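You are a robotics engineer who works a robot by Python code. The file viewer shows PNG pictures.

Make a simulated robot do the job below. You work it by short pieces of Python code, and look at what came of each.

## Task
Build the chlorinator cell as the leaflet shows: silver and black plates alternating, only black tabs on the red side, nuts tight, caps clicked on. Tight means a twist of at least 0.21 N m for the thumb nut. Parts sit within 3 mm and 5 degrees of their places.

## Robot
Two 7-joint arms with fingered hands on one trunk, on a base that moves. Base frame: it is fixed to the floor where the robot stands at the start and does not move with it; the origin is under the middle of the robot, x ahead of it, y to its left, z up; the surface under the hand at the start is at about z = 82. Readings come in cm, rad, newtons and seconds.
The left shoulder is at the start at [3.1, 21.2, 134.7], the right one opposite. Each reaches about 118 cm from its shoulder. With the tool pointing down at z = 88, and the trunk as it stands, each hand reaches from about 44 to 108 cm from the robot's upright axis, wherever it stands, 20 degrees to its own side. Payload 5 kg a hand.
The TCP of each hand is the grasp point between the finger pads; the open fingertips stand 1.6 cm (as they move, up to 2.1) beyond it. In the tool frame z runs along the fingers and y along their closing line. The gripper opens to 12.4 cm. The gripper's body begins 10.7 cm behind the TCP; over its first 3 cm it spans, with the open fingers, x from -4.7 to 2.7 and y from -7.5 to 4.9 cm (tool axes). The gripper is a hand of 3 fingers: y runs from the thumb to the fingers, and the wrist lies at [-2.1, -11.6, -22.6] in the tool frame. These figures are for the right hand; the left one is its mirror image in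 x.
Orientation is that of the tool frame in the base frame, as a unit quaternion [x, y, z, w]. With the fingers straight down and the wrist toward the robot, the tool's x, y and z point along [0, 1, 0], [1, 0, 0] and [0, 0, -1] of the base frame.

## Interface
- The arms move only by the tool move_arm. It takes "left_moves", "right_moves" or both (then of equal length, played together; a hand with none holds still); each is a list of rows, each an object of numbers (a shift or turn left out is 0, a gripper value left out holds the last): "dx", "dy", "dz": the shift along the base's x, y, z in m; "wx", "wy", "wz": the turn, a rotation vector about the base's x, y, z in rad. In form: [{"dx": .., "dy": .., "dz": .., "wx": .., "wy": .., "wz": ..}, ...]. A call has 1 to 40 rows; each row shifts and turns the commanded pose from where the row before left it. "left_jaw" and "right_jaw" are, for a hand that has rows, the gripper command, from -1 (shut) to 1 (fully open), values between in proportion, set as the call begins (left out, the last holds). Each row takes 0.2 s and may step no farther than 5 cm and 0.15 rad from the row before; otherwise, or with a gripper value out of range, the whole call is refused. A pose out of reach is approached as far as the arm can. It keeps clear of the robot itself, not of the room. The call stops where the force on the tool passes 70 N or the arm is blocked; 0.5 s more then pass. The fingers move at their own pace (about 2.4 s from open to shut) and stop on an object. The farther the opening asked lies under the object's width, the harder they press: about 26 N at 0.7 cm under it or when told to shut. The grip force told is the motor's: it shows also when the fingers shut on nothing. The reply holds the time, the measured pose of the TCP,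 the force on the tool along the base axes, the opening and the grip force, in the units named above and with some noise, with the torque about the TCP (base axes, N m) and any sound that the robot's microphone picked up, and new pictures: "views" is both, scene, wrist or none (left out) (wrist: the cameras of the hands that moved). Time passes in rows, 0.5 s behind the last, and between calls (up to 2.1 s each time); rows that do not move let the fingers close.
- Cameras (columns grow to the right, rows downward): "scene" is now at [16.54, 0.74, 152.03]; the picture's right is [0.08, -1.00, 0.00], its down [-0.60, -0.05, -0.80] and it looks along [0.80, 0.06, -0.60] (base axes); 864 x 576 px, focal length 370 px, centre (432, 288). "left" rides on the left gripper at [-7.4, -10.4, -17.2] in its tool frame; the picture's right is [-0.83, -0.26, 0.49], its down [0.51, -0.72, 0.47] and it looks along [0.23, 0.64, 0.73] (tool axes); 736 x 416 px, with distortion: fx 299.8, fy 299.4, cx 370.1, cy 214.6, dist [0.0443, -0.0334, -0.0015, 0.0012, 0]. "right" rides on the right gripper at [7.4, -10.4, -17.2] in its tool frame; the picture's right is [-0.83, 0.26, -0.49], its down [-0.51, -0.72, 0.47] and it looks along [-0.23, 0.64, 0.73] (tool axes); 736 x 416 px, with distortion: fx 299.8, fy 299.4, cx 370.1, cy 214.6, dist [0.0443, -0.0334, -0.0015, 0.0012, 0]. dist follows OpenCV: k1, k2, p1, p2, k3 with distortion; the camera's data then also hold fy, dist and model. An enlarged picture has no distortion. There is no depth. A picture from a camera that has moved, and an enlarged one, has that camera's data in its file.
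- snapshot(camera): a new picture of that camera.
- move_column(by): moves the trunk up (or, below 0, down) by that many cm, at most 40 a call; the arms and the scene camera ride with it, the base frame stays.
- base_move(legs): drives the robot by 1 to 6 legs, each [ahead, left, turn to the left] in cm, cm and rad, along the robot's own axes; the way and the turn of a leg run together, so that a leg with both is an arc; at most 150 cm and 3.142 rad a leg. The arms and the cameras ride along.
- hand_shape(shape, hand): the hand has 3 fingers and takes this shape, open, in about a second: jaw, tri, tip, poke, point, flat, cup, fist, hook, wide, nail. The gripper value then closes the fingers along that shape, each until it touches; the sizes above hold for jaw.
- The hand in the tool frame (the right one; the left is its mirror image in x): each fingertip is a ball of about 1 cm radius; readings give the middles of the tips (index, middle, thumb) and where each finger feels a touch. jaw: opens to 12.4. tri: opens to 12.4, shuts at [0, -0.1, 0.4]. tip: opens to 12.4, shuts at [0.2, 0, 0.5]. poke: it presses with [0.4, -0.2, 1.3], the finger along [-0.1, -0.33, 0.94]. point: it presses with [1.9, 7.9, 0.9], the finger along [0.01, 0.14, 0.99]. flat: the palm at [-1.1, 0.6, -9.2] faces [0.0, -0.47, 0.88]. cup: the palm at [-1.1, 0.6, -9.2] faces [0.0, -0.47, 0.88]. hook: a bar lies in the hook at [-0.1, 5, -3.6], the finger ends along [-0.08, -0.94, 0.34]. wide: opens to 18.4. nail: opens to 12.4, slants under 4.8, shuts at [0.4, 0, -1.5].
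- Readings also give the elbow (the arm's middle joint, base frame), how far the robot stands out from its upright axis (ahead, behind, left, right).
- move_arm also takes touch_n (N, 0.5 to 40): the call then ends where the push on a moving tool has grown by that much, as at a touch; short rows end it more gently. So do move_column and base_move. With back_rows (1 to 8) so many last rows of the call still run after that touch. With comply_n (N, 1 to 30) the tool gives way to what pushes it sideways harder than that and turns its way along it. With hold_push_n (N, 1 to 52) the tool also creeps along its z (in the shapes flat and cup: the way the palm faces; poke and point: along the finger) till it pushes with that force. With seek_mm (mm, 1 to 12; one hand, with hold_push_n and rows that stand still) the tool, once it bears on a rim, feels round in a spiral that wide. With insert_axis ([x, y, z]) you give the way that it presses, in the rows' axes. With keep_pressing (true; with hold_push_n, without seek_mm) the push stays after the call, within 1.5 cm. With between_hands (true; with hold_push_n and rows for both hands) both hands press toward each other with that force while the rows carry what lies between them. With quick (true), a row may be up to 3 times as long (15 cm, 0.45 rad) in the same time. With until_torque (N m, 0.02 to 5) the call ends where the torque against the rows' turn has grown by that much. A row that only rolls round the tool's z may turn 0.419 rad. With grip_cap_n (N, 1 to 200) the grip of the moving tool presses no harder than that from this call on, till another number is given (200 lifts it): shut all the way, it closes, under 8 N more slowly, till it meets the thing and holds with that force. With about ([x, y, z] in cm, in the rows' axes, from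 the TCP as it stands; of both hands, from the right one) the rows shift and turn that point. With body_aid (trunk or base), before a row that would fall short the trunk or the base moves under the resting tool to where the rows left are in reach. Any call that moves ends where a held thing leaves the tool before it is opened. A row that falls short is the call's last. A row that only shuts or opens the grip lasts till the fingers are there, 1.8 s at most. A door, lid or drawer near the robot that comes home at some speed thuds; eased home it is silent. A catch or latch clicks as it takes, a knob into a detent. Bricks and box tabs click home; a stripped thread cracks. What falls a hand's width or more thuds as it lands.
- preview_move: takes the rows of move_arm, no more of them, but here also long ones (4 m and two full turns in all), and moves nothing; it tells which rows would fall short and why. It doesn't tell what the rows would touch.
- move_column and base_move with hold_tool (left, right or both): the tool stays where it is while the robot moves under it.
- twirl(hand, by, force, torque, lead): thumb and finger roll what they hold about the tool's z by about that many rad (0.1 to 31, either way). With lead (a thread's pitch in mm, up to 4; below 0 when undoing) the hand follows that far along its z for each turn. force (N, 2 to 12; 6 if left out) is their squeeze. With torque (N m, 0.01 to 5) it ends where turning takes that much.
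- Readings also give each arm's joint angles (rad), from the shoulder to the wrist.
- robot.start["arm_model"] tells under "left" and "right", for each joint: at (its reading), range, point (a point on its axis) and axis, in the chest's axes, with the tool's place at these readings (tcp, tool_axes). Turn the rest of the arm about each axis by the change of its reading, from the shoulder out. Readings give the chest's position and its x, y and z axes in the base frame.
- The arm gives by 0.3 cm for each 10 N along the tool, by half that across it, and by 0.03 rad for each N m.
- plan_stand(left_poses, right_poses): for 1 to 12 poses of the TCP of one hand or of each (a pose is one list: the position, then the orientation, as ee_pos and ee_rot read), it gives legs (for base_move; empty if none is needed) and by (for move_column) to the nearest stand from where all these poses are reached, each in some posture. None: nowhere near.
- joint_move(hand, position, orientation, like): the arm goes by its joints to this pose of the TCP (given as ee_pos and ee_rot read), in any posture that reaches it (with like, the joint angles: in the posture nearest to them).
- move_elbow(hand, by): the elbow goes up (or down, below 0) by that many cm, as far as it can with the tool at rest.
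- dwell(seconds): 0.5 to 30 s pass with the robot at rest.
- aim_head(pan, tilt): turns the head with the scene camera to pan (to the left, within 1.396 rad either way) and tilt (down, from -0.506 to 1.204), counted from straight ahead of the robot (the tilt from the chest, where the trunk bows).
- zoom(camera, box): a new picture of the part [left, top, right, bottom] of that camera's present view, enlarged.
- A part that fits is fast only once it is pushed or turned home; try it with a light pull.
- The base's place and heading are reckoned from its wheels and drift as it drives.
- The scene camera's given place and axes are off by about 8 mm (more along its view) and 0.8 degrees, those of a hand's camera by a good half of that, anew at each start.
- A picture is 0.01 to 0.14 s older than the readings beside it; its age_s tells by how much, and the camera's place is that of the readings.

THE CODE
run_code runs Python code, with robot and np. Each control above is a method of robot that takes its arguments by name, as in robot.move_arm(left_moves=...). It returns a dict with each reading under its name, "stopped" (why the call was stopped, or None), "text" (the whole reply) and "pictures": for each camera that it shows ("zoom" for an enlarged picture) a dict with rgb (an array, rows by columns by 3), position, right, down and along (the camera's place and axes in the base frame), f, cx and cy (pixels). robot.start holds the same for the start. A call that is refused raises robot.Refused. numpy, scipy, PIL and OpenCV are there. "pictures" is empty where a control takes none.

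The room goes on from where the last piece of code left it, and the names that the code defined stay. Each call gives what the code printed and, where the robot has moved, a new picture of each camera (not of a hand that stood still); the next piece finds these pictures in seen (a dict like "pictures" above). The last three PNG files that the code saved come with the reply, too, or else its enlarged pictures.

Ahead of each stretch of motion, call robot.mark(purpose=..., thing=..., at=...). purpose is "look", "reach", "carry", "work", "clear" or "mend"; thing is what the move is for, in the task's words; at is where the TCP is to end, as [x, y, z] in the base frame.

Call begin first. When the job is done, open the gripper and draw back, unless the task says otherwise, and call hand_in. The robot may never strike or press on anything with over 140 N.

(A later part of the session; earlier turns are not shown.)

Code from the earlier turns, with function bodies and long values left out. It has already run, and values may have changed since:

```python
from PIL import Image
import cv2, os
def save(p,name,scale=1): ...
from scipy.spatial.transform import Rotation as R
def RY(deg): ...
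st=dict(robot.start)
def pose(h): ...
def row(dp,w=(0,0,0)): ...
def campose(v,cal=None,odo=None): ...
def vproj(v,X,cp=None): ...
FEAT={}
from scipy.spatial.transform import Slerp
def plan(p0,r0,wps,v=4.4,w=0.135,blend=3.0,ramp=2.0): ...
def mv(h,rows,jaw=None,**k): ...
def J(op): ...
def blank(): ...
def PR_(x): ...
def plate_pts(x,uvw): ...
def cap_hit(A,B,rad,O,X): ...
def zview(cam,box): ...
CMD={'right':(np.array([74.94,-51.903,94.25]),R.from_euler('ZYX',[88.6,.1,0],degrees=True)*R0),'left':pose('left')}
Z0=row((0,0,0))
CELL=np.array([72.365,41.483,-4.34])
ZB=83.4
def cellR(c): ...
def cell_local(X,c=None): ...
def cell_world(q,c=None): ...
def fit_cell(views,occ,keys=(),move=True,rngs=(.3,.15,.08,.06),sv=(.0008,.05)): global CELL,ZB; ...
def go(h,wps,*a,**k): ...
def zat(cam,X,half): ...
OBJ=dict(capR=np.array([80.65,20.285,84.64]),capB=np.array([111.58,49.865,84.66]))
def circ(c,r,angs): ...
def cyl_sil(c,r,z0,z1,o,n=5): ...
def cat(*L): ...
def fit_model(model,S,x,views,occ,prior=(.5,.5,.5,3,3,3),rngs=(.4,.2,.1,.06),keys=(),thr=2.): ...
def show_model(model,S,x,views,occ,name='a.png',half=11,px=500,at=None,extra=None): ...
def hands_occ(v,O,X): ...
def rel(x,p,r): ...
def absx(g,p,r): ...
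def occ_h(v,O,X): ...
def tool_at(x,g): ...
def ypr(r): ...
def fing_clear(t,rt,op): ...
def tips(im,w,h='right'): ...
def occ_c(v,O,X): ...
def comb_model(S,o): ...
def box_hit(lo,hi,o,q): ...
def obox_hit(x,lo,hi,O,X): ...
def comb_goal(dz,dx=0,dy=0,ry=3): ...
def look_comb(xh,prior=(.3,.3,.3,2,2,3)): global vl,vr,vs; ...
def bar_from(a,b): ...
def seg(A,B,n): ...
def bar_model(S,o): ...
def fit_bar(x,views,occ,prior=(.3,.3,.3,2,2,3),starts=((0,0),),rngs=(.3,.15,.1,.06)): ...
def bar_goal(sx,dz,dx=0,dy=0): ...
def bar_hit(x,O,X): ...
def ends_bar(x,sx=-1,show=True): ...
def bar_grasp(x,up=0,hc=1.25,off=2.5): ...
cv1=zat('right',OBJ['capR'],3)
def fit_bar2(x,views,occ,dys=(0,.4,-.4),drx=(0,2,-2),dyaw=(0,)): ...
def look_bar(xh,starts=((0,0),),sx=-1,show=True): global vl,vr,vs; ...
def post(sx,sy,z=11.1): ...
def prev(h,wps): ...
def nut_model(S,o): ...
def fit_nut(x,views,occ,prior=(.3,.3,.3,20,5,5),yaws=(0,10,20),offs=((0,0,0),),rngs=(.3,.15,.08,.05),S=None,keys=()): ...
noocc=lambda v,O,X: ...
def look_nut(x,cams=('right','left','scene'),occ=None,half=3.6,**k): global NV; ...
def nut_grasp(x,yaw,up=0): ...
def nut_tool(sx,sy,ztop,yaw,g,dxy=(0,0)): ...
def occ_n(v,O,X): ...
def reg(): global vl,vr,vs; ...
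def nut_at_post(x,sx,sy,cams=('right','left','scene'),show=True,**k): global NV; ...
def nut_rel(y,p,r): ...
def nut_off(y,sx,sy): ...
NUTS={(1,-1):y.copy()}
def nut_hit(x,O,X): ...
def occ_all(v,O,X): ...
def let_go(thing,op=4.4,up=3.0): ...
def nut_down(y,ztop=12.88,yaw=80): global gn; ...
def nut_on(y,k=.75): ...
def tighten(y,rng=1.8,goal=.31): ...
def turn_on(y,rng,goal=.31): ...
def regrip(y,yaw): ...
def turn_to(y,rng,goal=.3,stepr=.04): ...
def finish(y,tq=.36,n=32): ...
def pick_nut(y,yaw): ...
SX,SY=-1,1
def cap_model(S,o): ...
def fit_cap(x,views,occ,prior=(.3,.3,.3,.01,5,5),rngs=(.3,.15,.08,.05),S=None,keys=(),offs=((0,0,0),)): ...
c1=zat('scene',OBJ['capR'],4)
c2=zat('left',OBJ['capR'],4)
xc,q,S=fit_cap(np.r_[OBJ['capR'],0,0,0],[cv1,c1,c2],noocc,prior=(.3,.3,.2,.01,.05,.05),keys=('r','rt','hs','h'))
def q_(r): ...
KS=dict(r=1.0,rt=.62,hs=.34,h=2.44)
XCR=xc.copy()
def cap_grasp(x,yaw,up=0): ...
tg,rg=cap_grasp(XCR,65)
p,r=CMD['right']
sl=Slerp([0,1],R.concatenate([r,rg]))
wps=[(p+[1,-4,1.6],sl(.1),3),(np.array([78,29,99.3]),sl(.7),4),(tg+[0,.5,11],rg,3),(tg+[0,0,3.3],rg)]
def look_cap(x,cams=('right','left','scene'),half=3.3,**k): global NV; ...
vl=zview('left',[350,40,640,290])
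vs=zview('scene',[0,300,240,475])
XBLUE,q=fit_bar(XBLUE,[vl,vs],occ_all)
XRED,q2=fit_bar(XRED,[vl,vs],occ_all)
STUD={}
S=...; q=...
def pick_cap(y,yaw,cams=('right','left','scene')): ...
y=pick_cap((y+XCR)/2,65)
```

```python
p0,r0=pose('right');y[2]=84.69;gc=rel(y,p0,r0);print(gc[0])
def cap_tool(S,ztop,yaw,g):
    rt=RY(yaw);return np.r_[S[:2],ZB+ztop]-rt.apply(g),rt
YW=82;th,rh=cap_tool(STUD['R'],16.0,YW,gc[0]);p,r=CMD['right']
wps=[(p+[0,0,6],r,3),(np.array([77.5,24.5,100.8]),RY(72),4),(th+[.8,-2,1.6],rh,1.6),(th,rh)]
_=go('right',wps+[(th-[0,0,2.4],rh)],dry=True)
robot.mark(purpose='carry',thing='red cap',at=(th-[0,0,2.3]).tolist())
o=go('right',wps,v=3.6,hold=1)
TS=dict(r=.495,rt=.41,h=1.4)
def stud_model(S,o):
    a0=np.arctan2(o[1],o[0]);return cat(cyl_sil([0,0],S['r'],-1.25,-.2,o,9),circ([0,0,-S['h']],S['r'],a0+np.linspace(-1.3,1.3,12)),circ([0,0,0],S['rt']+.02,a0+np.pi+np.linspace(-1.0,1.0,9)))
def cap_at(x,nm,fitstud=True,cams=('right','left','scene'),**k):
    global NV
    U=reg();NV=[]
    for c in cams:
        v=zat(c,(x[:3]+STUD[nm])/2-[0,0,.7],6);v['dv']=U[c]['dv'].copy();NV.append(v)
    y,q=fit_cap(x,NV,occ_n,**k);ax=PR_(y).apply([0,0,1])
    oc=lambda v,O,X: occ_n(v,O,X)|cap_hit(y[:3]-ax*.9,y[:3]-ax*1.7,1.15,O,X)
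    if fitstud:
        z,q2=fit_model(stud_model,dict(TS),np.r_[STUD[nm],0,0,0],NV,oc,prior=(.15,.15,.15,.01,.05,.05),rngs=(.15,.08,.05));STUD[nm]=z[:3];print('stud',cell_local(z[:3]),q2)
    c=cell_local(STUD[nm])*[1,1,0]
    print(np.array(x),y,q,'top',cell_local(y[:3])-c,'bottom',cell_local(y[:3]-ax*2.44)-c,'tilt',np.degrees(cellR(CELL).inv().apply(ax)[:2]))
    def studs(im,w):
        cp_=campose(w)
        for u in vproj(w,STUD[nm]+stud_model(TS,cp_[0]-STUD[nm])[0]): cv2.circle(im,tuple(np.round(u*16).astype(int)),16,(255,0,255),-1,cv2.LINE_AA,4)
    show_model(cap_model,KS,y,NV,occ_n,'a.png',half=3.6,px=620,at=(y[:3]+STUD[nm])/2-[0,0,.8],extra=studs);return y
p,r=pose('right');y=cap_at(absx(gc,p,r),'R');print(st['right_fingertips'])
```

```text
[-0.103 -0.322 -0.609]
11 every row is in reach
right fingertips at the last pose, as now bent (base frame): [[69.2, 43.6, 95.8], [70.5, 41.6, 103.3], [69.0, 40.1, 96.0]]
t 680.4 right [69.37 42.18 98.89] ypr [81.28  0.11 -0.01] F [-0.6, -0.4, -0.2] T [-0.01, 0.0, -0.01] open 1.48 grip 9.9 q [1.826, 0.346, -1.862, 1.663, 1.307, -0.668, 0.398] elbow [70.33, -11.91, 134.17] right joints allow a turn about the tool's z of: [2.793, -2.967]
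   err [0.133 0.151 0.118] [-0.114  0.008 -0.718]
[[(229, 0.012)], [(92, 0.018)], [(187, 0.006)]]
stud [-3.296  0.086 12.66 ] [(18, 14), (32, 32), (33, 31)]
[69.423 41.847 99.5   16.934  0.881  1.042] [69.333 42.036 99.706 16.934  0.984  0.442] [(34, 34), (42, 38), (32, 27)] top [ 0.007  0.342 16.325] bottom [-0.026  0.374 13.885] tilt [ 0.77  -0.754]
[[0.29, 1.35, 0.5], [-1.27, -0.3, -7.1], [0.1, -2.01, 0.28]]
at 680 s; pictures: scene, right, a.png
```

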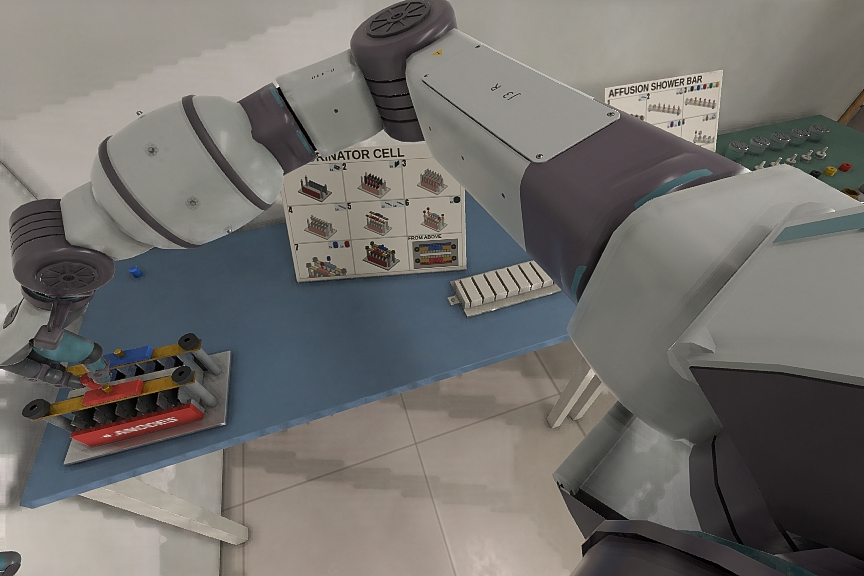

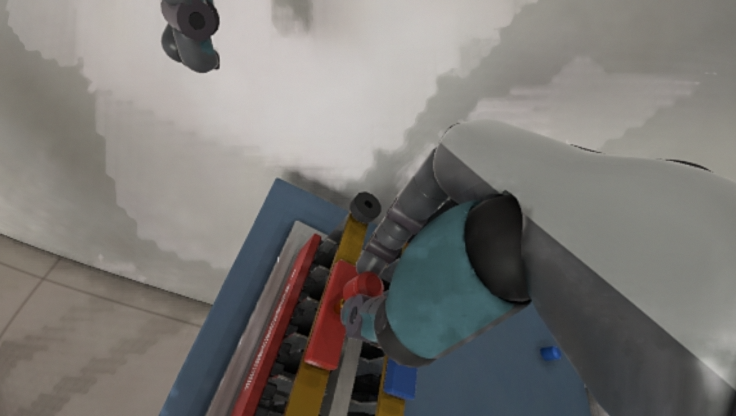

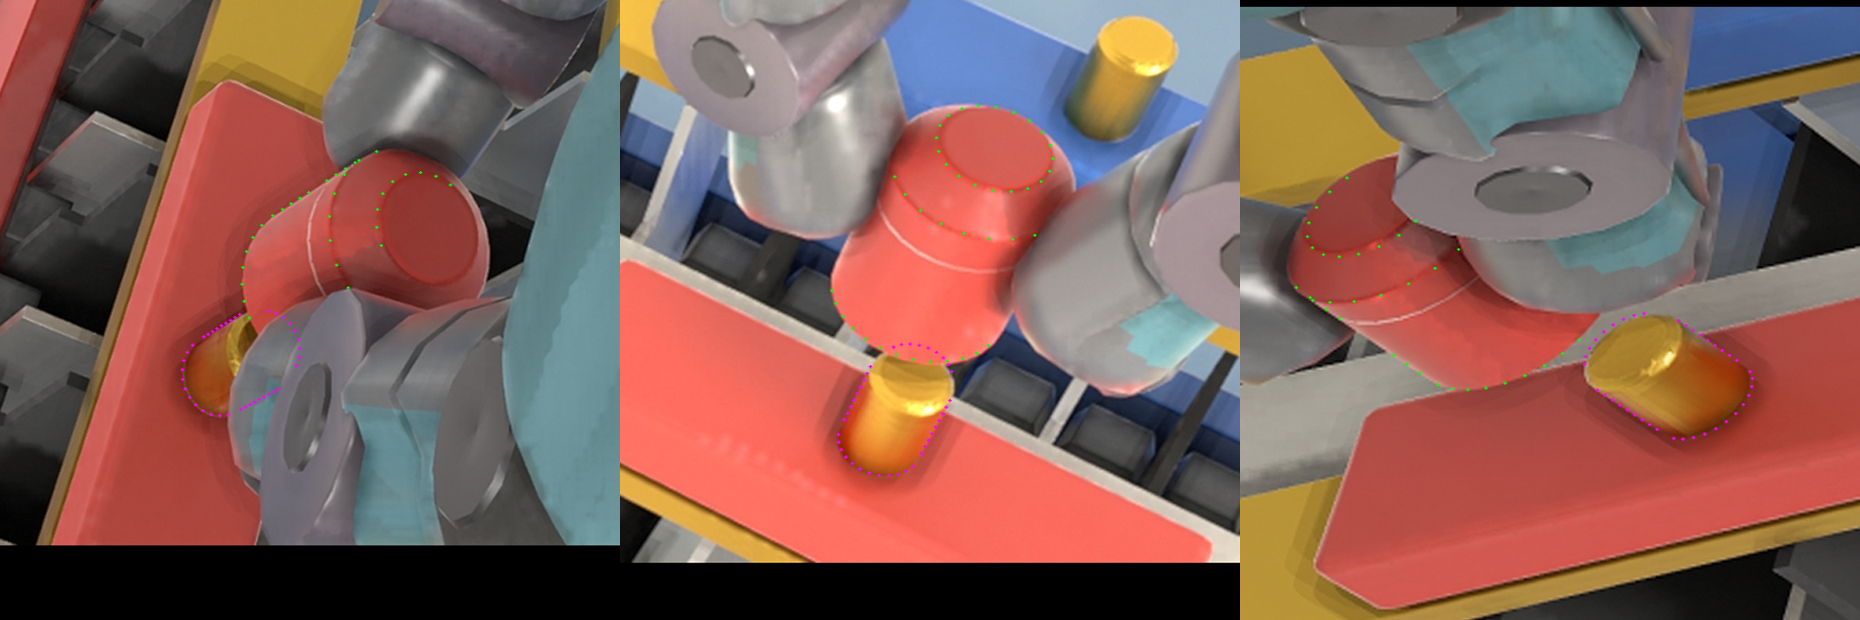

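```python
def cap_off(y,nm):
    ax=PR_(y).apply([0,0,1]);return (y[:3]-ax*2.0-STUD[nm])*[1,1,0]
def cap_down(y,nm,gap=.25):
    global gc
    p0,r0=pose('right');gc=rel(y,p0,r0);p,r=CMD['right'];e=cap_off(y,nm);err=(p0-p)*[1,1,0];dz=y[2]-2.44-STUD[nm][2]-gap
    o=go('right',[(p-e+.3*err-[0,0,dz],r)],v=.3,ramp=0,touch_n=3)
    p,r=pose('right');return cap_at(absx(gc,p,r),nm,fitstud=False)
y=cap_down(y,'R')
```

```text
t 681.6 right [69.22 41.69 97.75] ypr [81.85  0.22 -0.13] F [-0.3, 0.4, 0.6] T [0.0, 0.0, -0.01] open 1.48 grip 9.7 q [1.817, 0.349, -1.878, 1.667, 1.299, -0.649, 0.393] elbow [70.7, -12.21, 133.7] right joints allow a turn about the tool's z of: [2.793, -2.967]
   err [-0.081 -0.052 -0.089] [-0.197 -0.101  0.105]
[[(223, 0.011)], [(108, 0.026)], [(185, 0.007)]]
[69.183 41.548 98.566 17.507  0.835  0.378] [69.229 41.575 98.486 17.507  0.518  0.651] [(30, 29), (44, 41), (33, 30)] top [-0.061 -0.126 15.105] bottom [-0.095 -0.116 12.665] tilt [ 0.798 -0.236]
at 682 s; pictures: scene, right, a.png
```

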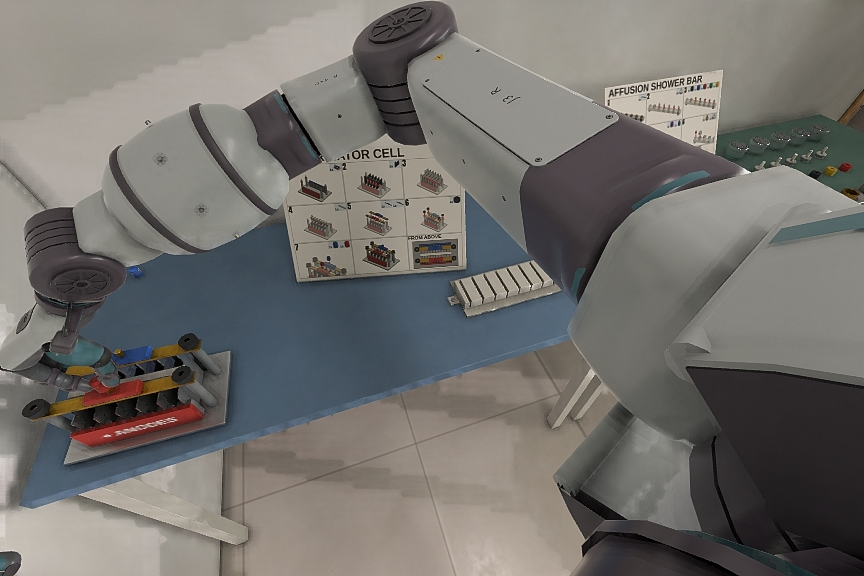

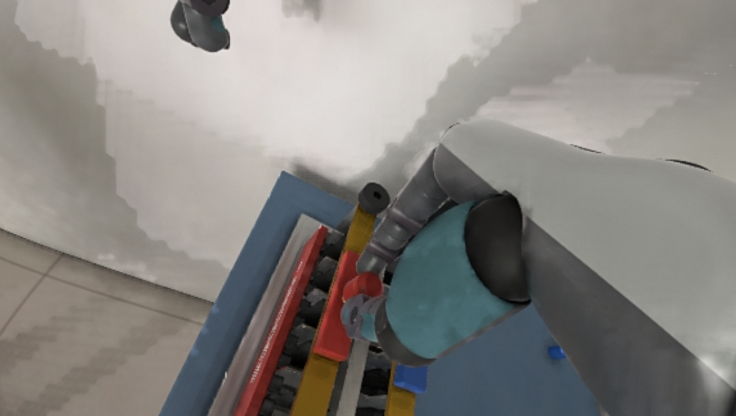

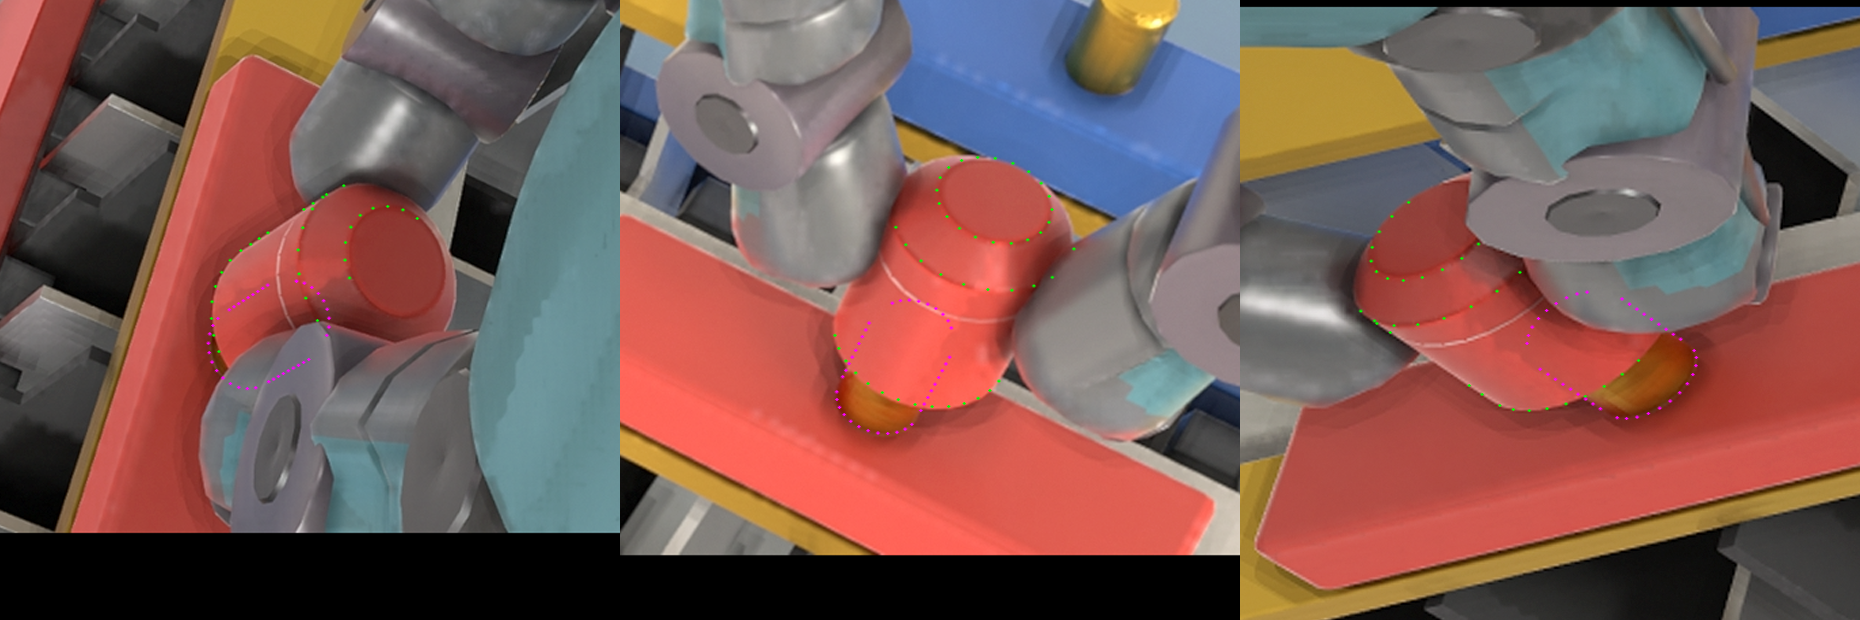

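```python
def cap_on(y,nm,k=.8):
    e=cap_off(y,nm);p,r=CMD['right'];dz=y[2]-2.44-(STUD[nm][2]-1.4)+.15
    robot.mark(purpose='work',thing={'R':'red cap','B':'blue cap'}[nm],at=(p-e-[0,0,dz]).tolist())
    o=go('right',[(p-e*k+[0,0,-.03],r,0),(p-e*k-[0,0,dz],r)],v=.18,ramp=0,touch_n=3)
    p,r=pose('right');return cap_at(absx(gc,p,r),nm,fitstud=False)
y=cap_on(y,'R');print(st['right_fingertips'])
```

```text
t 684.0 right [69.33 41.84 96.32] ypr [81.85  0.22 -0.13] F [1.0, 0.1, -0.2] T [0.04, 0.02, -0.03] open 1.48 grip 10.5 q [1.794, 0.344, -1.881, 1.651, 1.279, -0.639, 0.391] elbow [69.99, -11.65, 132.7] right joints allow a turn about the tool's z of: [2.793, -2.967]
   err [-0.021  0.028  0.067] [-0.128 -0.065  0.068]
[[(221, 0.011)], [(97, 0.023)], [(187, 0.007)]]
[69.293 41.698 97.136 17.507  0.835  0.378] [69.32  41.687 97.068 17.507 -0.022  0.568] [(32, 30), (41, 39), (35, 35)] top [ 0.021 -0.007 13.687] bottom [-0.001 -0.017 11.247] tilt [0.518 0.233]
[[0.29, 1.35, 0.5], [-1.27, -0.3, -7.1], [0.1, -2.01, 0.28]]
at 684 s; pictures: scene, right, a.png
```

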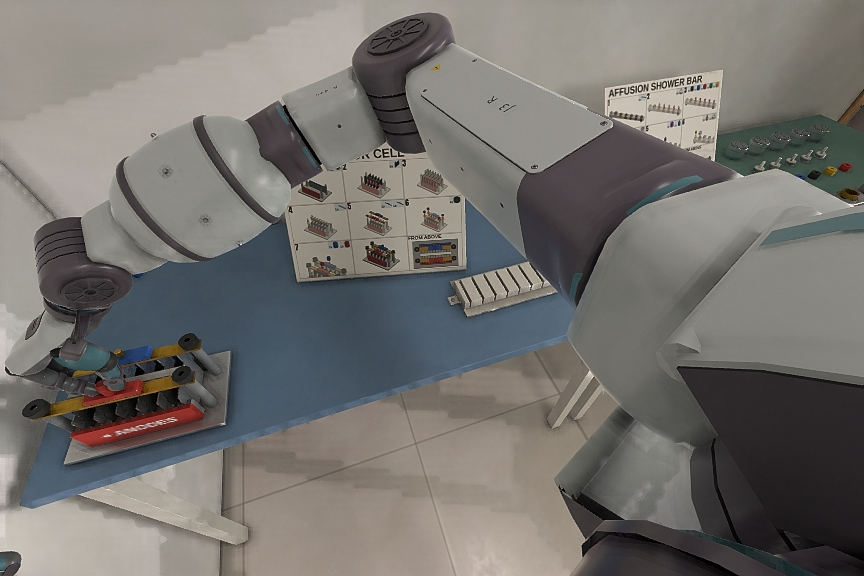

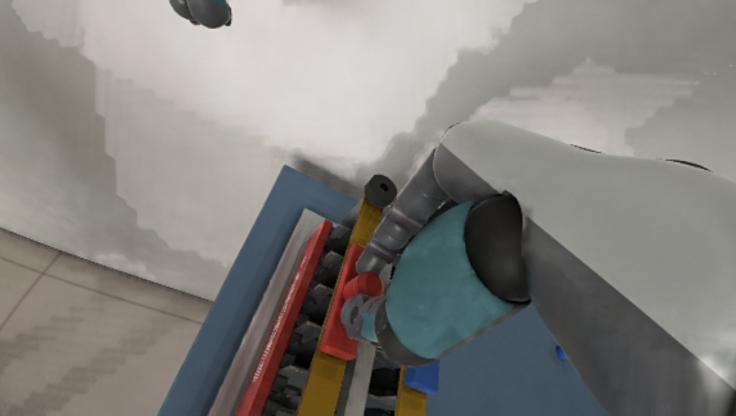

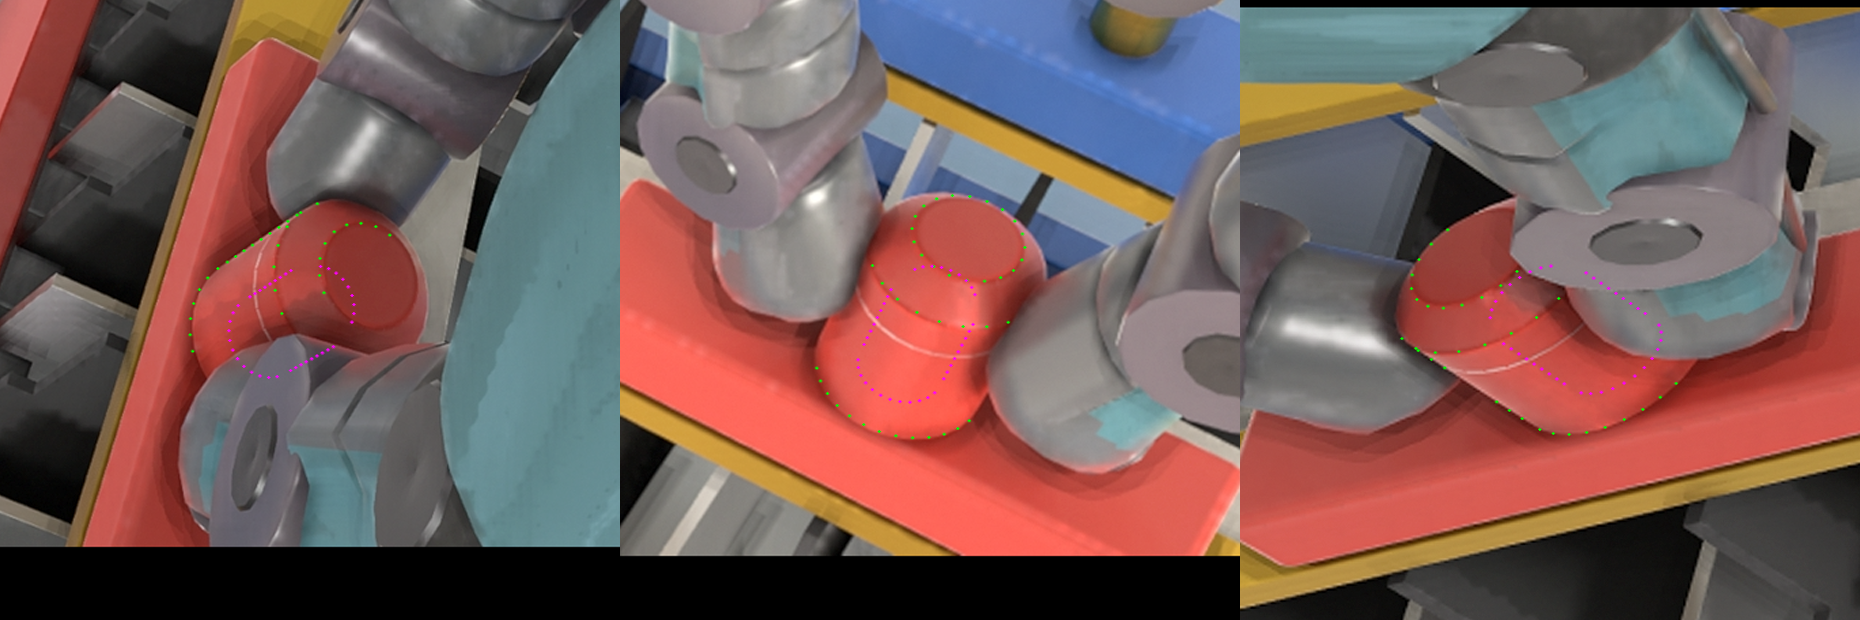

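```python
o=mv('right',[Z0],-1,grip_cap_n=200)
o=mv('right',[Z0]*6,hold_push_n=15);CMD['right']=pose('right');print([l for l in o['text'].split('\n') if not l.startswith(('left',))])
y=cap_at(y,'R',fitstud=False)
```

```text
t 684.7 right [69.28 41.85 96.3 ] ypr [81.85  0.22 -0.13] F [-2.0, 0.4, 0.7] T [-0.02, -0.05, -0.01] open 1.21 grip 25.6 q [1.794, 0.344, -1.881, 1.653, 1.279, -0.639, 0.393] elbow [69.99, -11.65, 132.7] right joints allow a turn about the tool's z of: [2.793, -2.967]
t 686.0 right [69.26 41.96 96.27] ypr [81.74 -0.11  0.01] F [-0.9, -2.2, 14.6] T [-0.08, 0.0, -0.01] open 1.28 grip 26.2 q [1.787, 0.342, -1.88, 1.648, 1.274, -0.637, 0.391] elbow [70.55, -11.74, 132.38] right joints allow a turn about the tool's z of: [2.793, -2.967] heard: snap
['t: 686.0', 'right_ee_pos: [69.26, 41.96, 96.27]', 'right_ee_rot: [0.072, 0.997, 0.001, 0.0]', 'right_contact_force: [-0.9, -2.2, 14.6]', 'right_mean force: [-1.97, -0.68, 13.21]', 'right_torque: [-0.08, 0.0, -0.01]', 'right_opening: 1.28', 'right_finger_force: 26.2', 'right_shape: tip', 'right_fingertips: [[0.46, 1.22, 0.49], [-1.29, -0.25, -7.05], [-0.12, -1.98, 0.29]]', 'right_touch: [[0.21, 0.68, 0.41], -, [-0.31, -1.18, 0.28]]', 'right_joint angles: [1.787, 0.342, -1.88, 1.648, 1.274, -0.637, 0.391]', 'right_elbow: [70.55, -11.74, 132.38]', "right joints allow a turn about the tool's z of: [2.793, -2.967]", 'trunk travel left (down, up): [-53.1, 3.2]', 'robot x, y, heading: [12.61, 3.12, 0.35]', 'stands out: [71.9, 26.0, 51.5, 42.4]', 'chest position: [13.4, 3.37, 135.32]', 'chest axes: [[0.911, 0.3342, -0.2418], [-0.3443, 0.9388, 0.0003], [0.2271, 0.083, 0.9703]]', 'head pan, tilt: [-0.702, 0.848]', 'heard: snap', 'stops so far: 1']
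[[(224, 0.011)], [(89, 0.017)], [(183, 0.006)]]
[69.32  41.687 97.068 17.507 -0.022  0.568] [69.401 41.708 97.04  17.507 -0.475  0.786] [(27, 23), (38, 33), (31, 31)] top [ 0.1    0.02  13.659] bottom [ 0.076 -0.011 11.219] tilt [0.551 0.734]
at 686 s; pictures: scene, a.png
```

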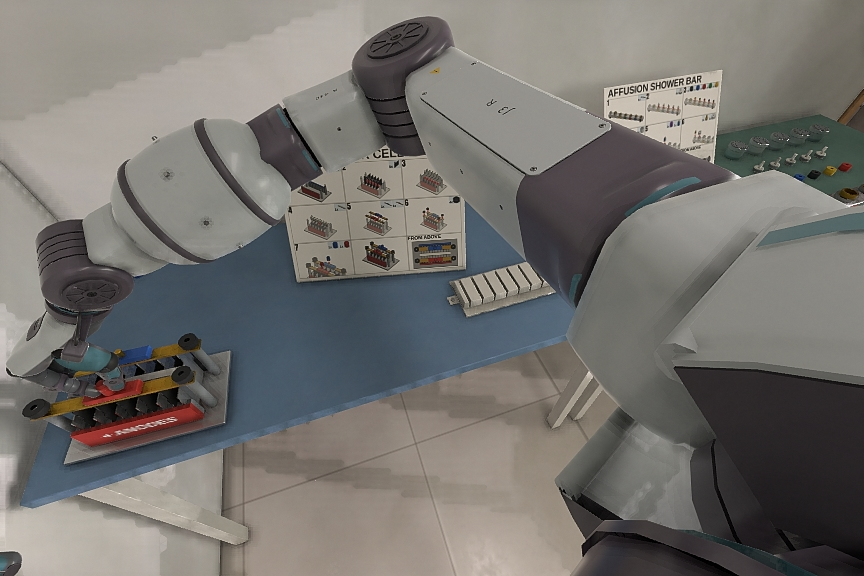

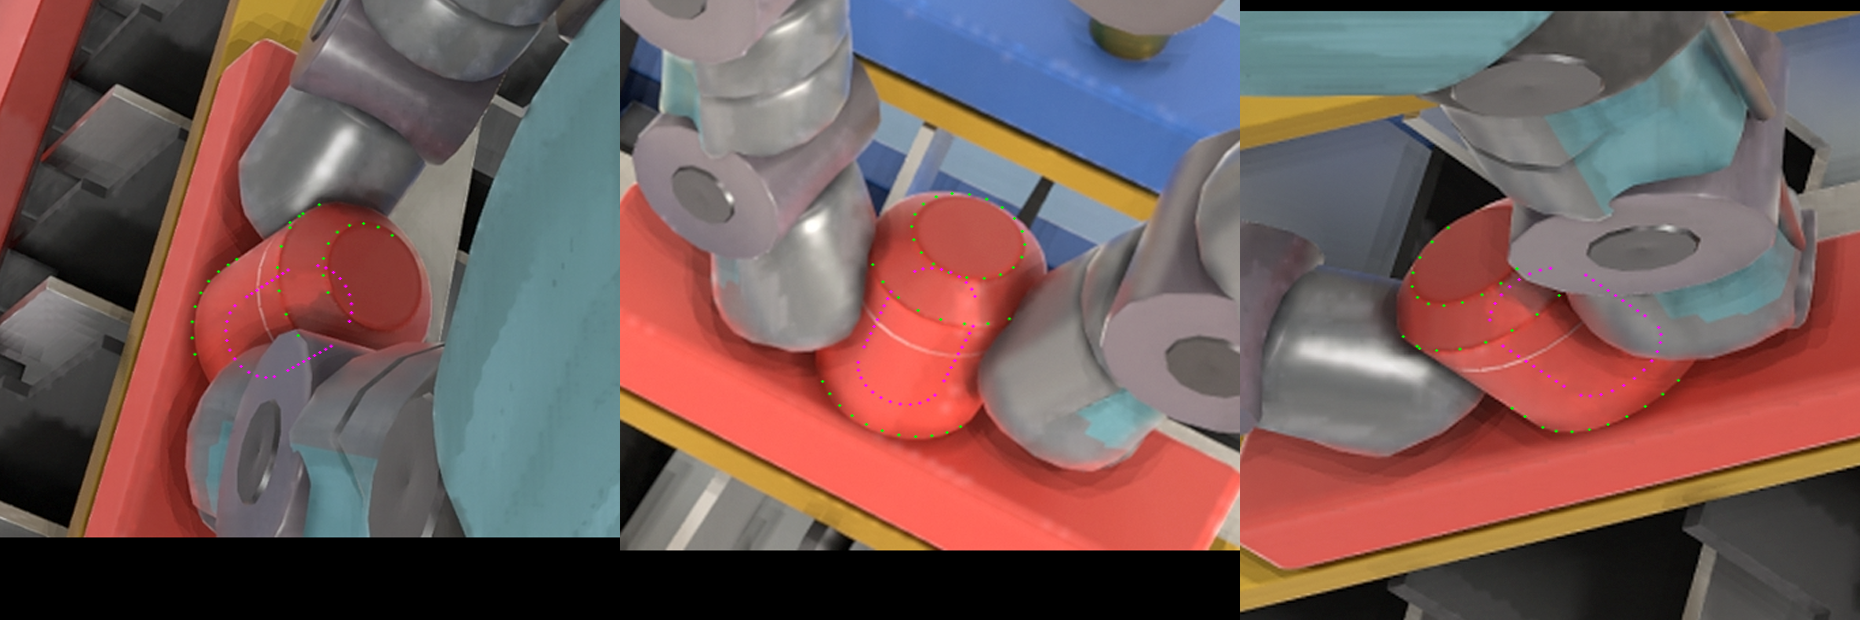

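```python
CAPS={'R':y.copy()}
p,r=pose('right');robot.mark(purpose='clear',thing='red cap',at=(p+[0,0,3.6]).tolist())
o=mv('right',[row([0,0,.15],[0,0,0]),Z0]+plan(p,r,[(p+[0,0,3.6],r)],v=1.6,ramp=1),J(3.8));CMD['right']=pose('right')
pl,rl=pose('left');print('left tips',pl+rl.apply(np.array(st['left_fingertips'])))
y=cap_at(y,'R',fitstud=False);CAPS['R']=y.copy()
c1=zat('scene',OBJ['capB'],5);c2=zat('left',OBJ['capB'],5)
XCB,q=fit_cap(np.r_[OBJ['capB'],0,0,0],[c1,c2],noocc,prior=(.3,.3,.02,.01,.05,.05));print(OBJ['capB'],XCB,q)
show_model(cap_model,KS,XCB,[c1,c2],noocc,'b.png',half=3,px=450,at=XCB[:3]-[0,0,1.2]);
```

```text
t 687.8 right [69.25 41.78 99.18] ypr [81.85  0.11 -0.01] F [0.0, 0.4, 0.0] T [0.02, -0.02, -0.01] open 3.73 grip 0.1 q [1.827, 0.356, -1.861, 1.674, 1.316, -0.668, 0.38] elbow [70.33, -12.45, 134.14] right joints allow a turn about the tool's z of: [2.793, -2.967]
left tips [[ 54.57   50.219 102.503]
 [ 52.985  51.59  101.256]
 [ 44.263  40.685 104.825]]
[[(233, 0.011)], [(121, 0.086)], [(191, 0.007)]]
[69.401 41.708 97.04  17.507 -0.475  0.786] [69.31  41.703 97.082 17.507  0.014  0.208] [(29, 19), (68, 63), (58, 55)] top [ 0.01   0.008 13.701] bottom [ 0.002  0.005 11.261] tilt [0.198 0.065]
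[111.683  49.707  84.66 ] [111.677  49.703  84.661  -0.     -0.      0.004] [(68, 63), (0, 0)]
at 688 s; pictures: scene, right, a.png, b.png
```

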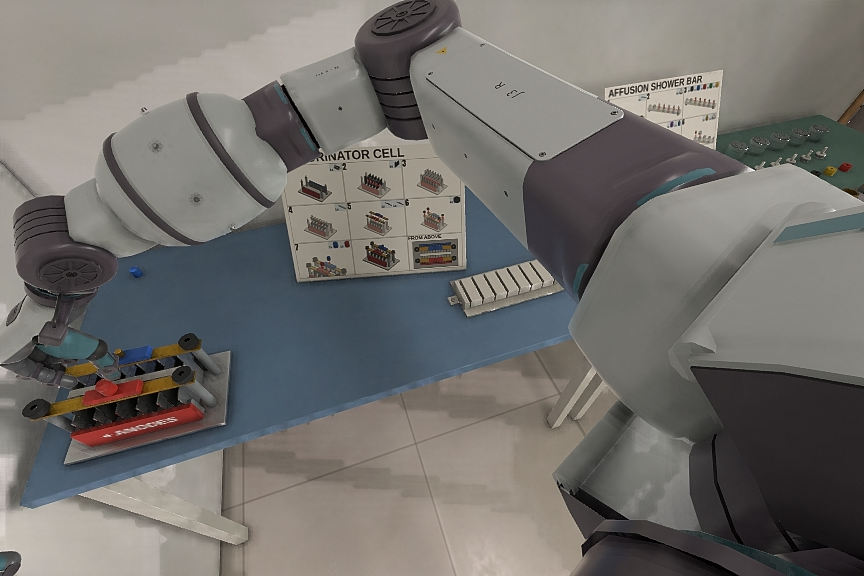

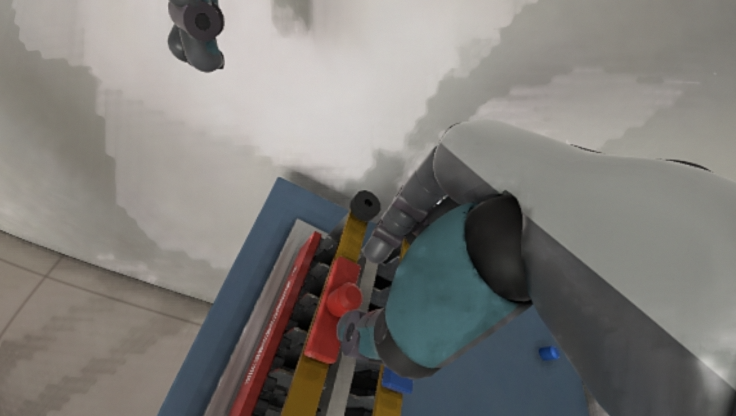

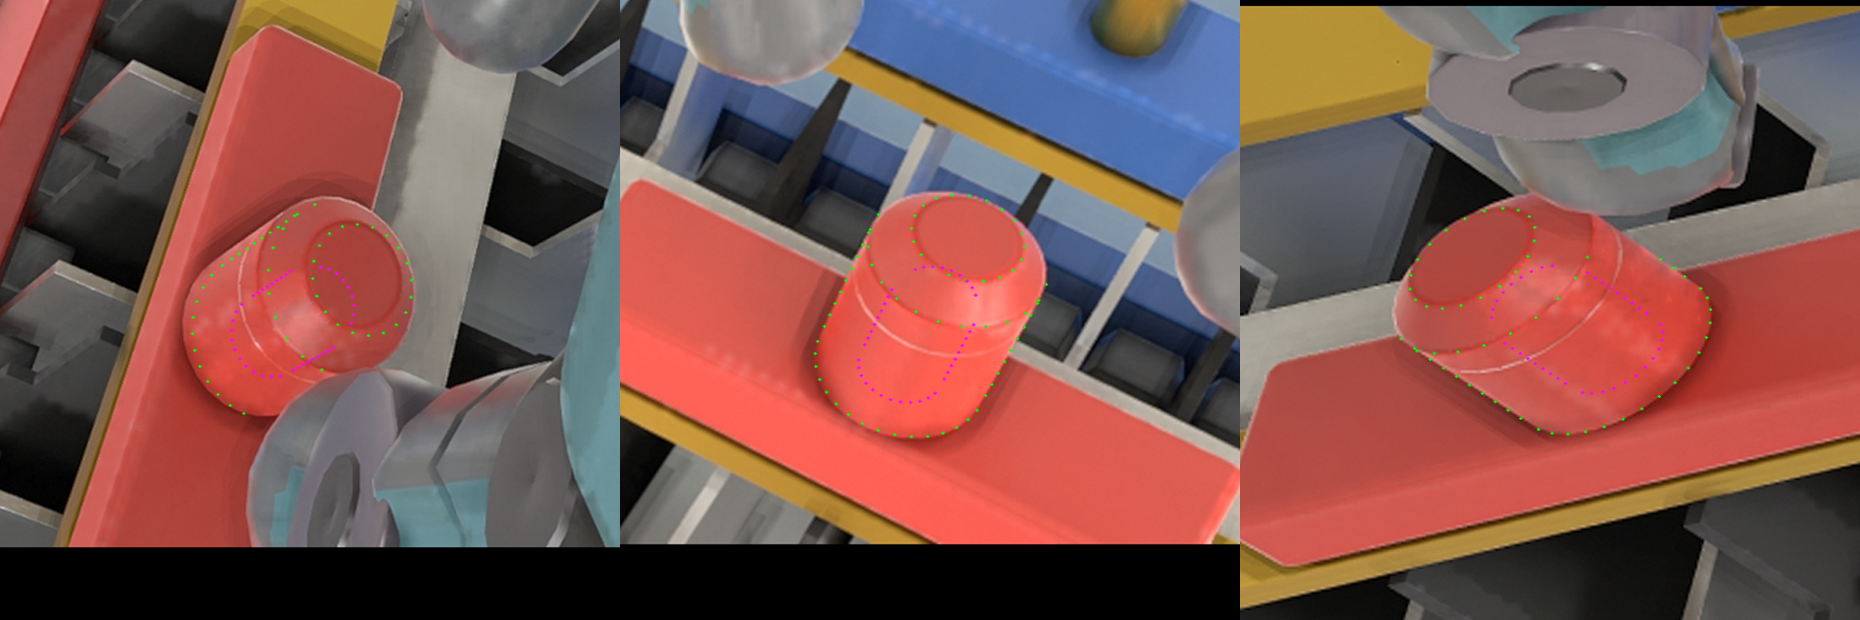

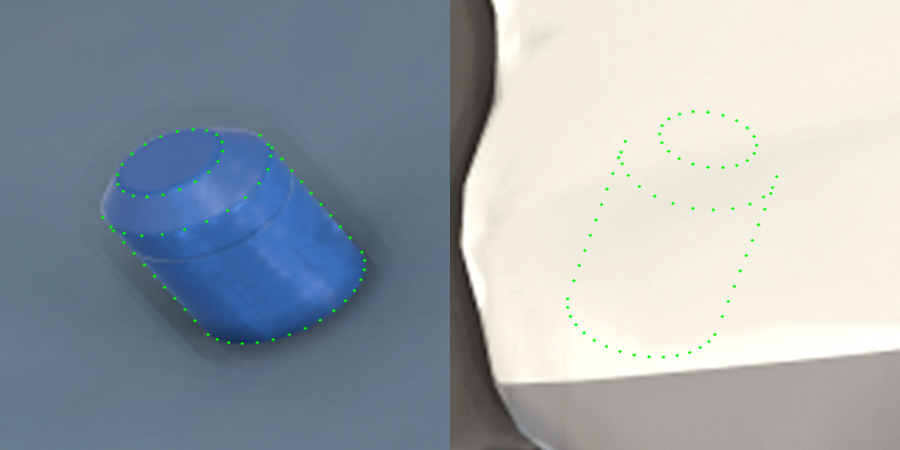

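```python
p,r=CMD['right']
for s in(14,17,20,23):
    for yw in(35,50):
        tg,rg=cap_grasp(XCB,yw);t=tg-[s,1,0]
        wps=[(p+[3,1,2.2],r,2),(t+[-1,0,15],rg,3),(t,rg)]
        print(s,yw,robot.preview_move(right_moves=plan(p,r,wps))['text'].split('\n')[0][:160])
blank()
```

```text
14 35 every row is in reach
14 50 right hand would fall short: row 12 (row 12: the arm is stretched; short by 0.5 cm and 0.0 rad; the last pose is in reach with the trunk moved by -15.0 cm; with
17 35 every row is in reach
17 50 every row is in reach
20 35 every row is in reach
20 50 every row is in reach
23 35 every row is in reach
23 50 every row is in reach
at 688 s; pictures: scene, a.png
```

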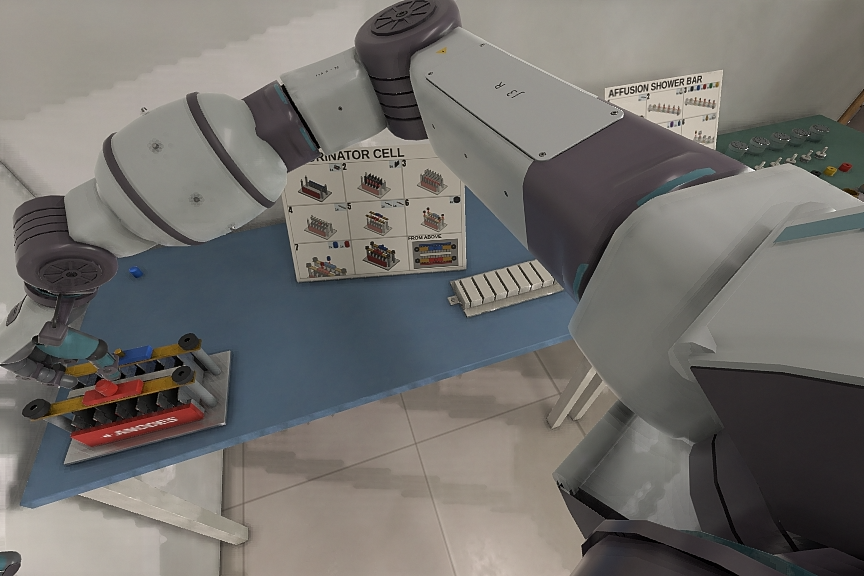

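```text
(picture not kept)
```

```python
print(XCB, OBJ.keys(), STUD, CELL)
print(pose('right'), pose('left'))
```

```text
[111.677  49.703  84.661  -0.     -0.      0.004] dict_keys(['capR', 'capB']) {'R': array([69.3  , 41.696, 96.041]), 'Rim': array([[[76, 77, 80],
        [78, 78, 81],
        [78, 78, 81],
        ...,
        [21, 21, 21],
        [21, 21, 20],
        [21, 21, 18]],

       [[77, 78, 81],
        [78, 79, 81],
        [78, 78, 81],
        ...,
        [21, 22, 20],
        [21, 21, 20],
        [21, 22, 20]],

       [[78, 79, 81],
        [78, 78, 80],
        [77, 77, 79],
        ...,
        [21, 22, 21],
        [21, 22, 20],
        [21, 22, 20]],

       ...,

       [[ 0,  0,  0],
        [ 0,  0,  0],
        [ 0,  0,  0],
        ...,
        [52, 52, 51],
        [52, 53, 51],
        [52, 52, 50]],

       [[ 0,  0,  0],
        [ 0,  0,  0],
        [ 0,  0,  0],
        ...,
        [52, 52, 50],
        [53, 52, 51],
        [53, 52, 51]],

       [[ 0,  0,  0],
        [ 0,  0,  0],
        [ 0,  0,  0],
        ...,
        [52, 52, 51],
        [52, 52, 51],
        [53, 51, 52]]], shape=(420, 840, 3), dtype=uint8), 'B': array([76.01 , 41.032, 95.866]), 'Bim': array([[[141, 162, 180],
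        [142, 163, 181],
        [141, 162, 180],
        ...,
        [112, 133, 151],
        [112, 133, 151],
        [112, 133, 151]],

       [[141, 162, 179],
        [142, 164, 180],
        [141, 163, 180],
        ...,
        [112, 132, 150],
        [111, 132, 150],
        [110, 131, 149]],

       [[143, 163, 181],
        [142, 163, 180],
        [141, 162, 180],
        ...,
        [112, 132, 150],
        [111, 131, 150],
        [110, 131, 149]],

       ...,

       [[134, 158, 177],
        [132, 157, 176],
        [132, 156, 176],
        ...,
        [ 64,  82, 122],
        [ 64,  82, 122],
        [ 64,  82, 122]],

       [[134, 158, 177],
        [133, 157, 176],
        [133, 156, 176],
        ...,
        [ 67,  84, 122],
        [ 67,  84, 122],
        [ 66,  83, 122]],

       [[134, 158, 177],
        [134, 158, 177],
        [133, 157, 176],
        ...,
        [ 68,  87, 123],
        [ 67,  86, 122],
        [ 64,  83, 120]]], shape=(420, 840, 3), dtype=uint8)} [72.579 41.352 -4.486]
(array([69.25, 41.78, 99.18]), Rotation.from_matrix(array([[-0.99 ,  0.142, -0.   ],
                            [ 0.142,  0.99 , -0.002],
                            [-0.   , -0.002, -1.   ]]))) (array([ 49.06,  45.84, 103.69]), Rotation.from_matrix(array([[-0.695,  0.686,  0.215],
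                            [ 0.565,  0.706, -0.427],
                            [-0.445, -0.175, -0.878]])))
at 688 s; pictures: none, as the robot has not moved
```

```python
print(OBJ, FEAT.keys() if hasattr(FEAT,'keys') else FEAT)
print(cell_local(STUD['B']),cell_local(STUD['R']))
```

```text
{'capR': array([80.762, 20.117, 84.64 ]), 'capB': array([111.683,  49.707,  84.66 ])} dict_keys(['bolt'])
[ 3.445 -0.051 12.485] [-3.296  0.086 12.66 ]
at 688 s; pictures: none, as the robot has not moved
```

```python
o=robot.snapshot(camera='scene');save(o['pictures']['scene'],'a.png',1.5)
o=robot.snapshot(camera='right');save(o['pictures']['right'],'b.png',1.5)
o=robot.snapshot(camera='left');save(o['pictures']['left'],'c.png',1.5)
```

```text
at 688 s; pictures: a.png, b.png, c.png
```

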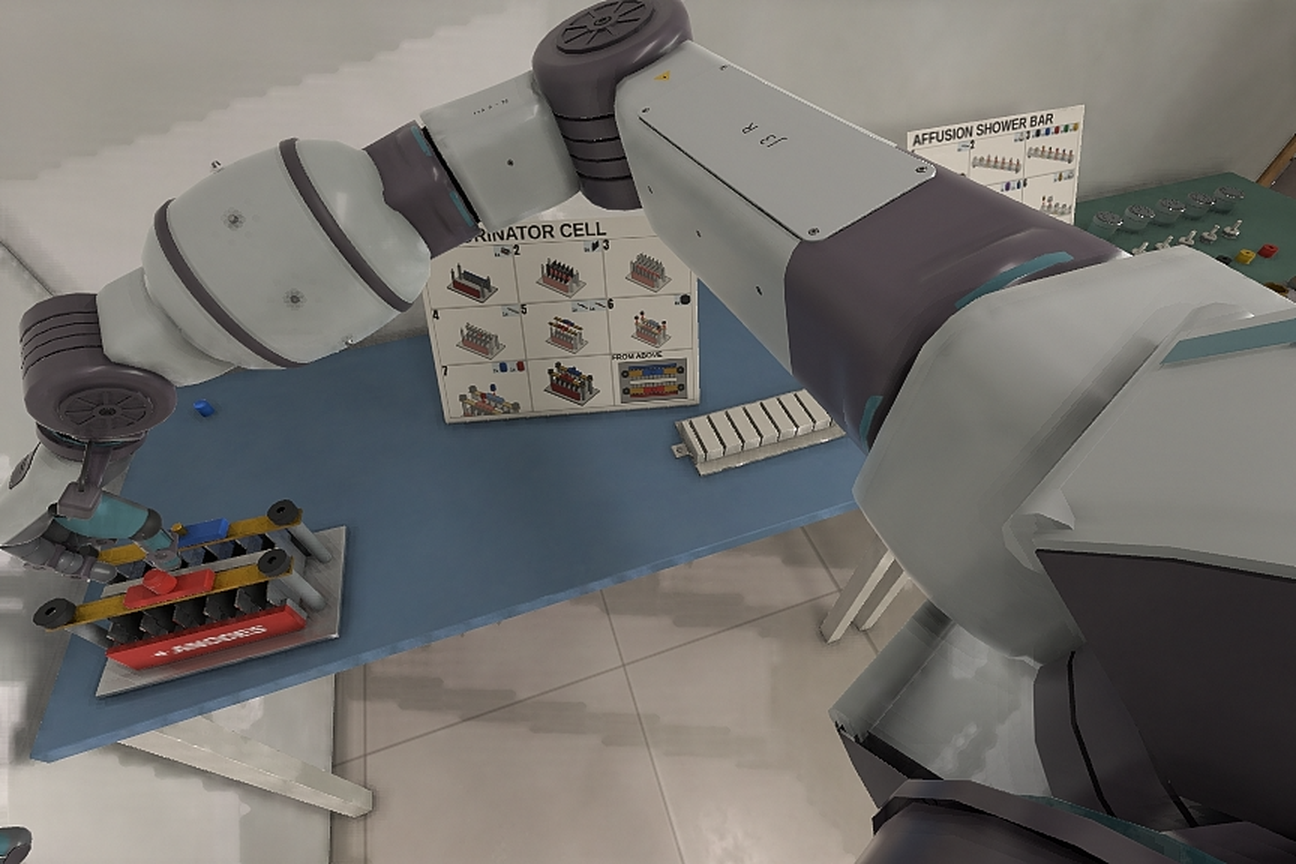

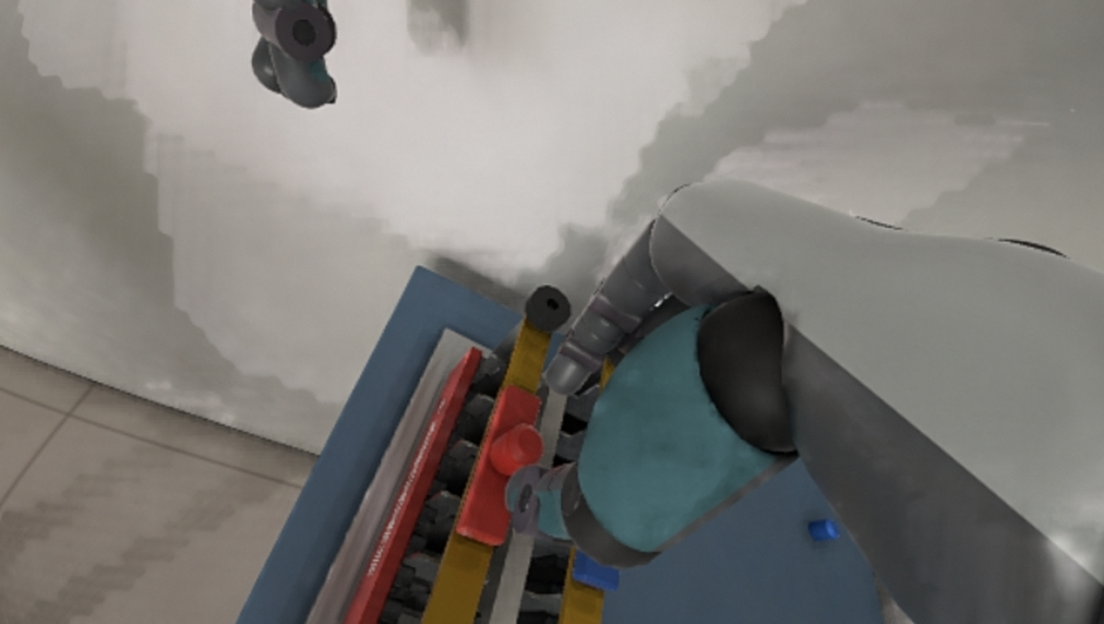

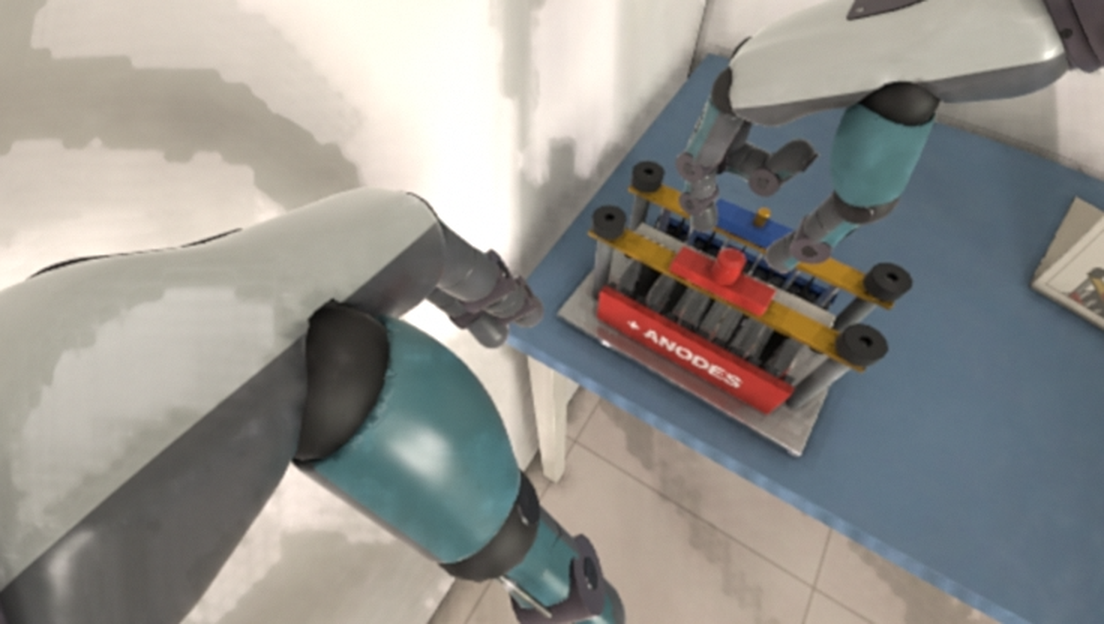

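```python
print({k:st[k] for k in st if 'stand' in k or 'elbow' in k or 'robot' in k or 'trunk' in k})
p,r=CMD['right'];tg,rg=cap_grasp(XCB,40)
w=[(p+[3,1,2.2],r,2),(tg-[18,1,0]+[-1,0,15],rg)]
print(p,w[1][0])
print(prev('right',w+[(tg-[18,1,0]+[0,0,3.3],rg),(tg-[18,1,0],rg)]))
SB=cell_local(STUD['B']).copy();SR=cell_local(STUD['R']).copy()
print(st['left_fingertips'])
```

```text
{'left_elbow': [4.34, 46.09, 92.61], 'right_elbow': [70.33, -12.45, 134.14], 'trunk travel left (down, up)': [-53.1, 3.2], 'robot x, y, heading': [12.61, 3.12, 0.35], 'stands out': [71.9, 26.0, 51.5, 42.8]}
[69.25 41.78 99.18] [92.815 48.663 99.1  ]
every row is in reach
[[-0.83, 7.08, 0.36], [1.6, 7.18, 0.53], [-0.08, -7.13, 0.17]]
at 688 s; pictures: scene
```

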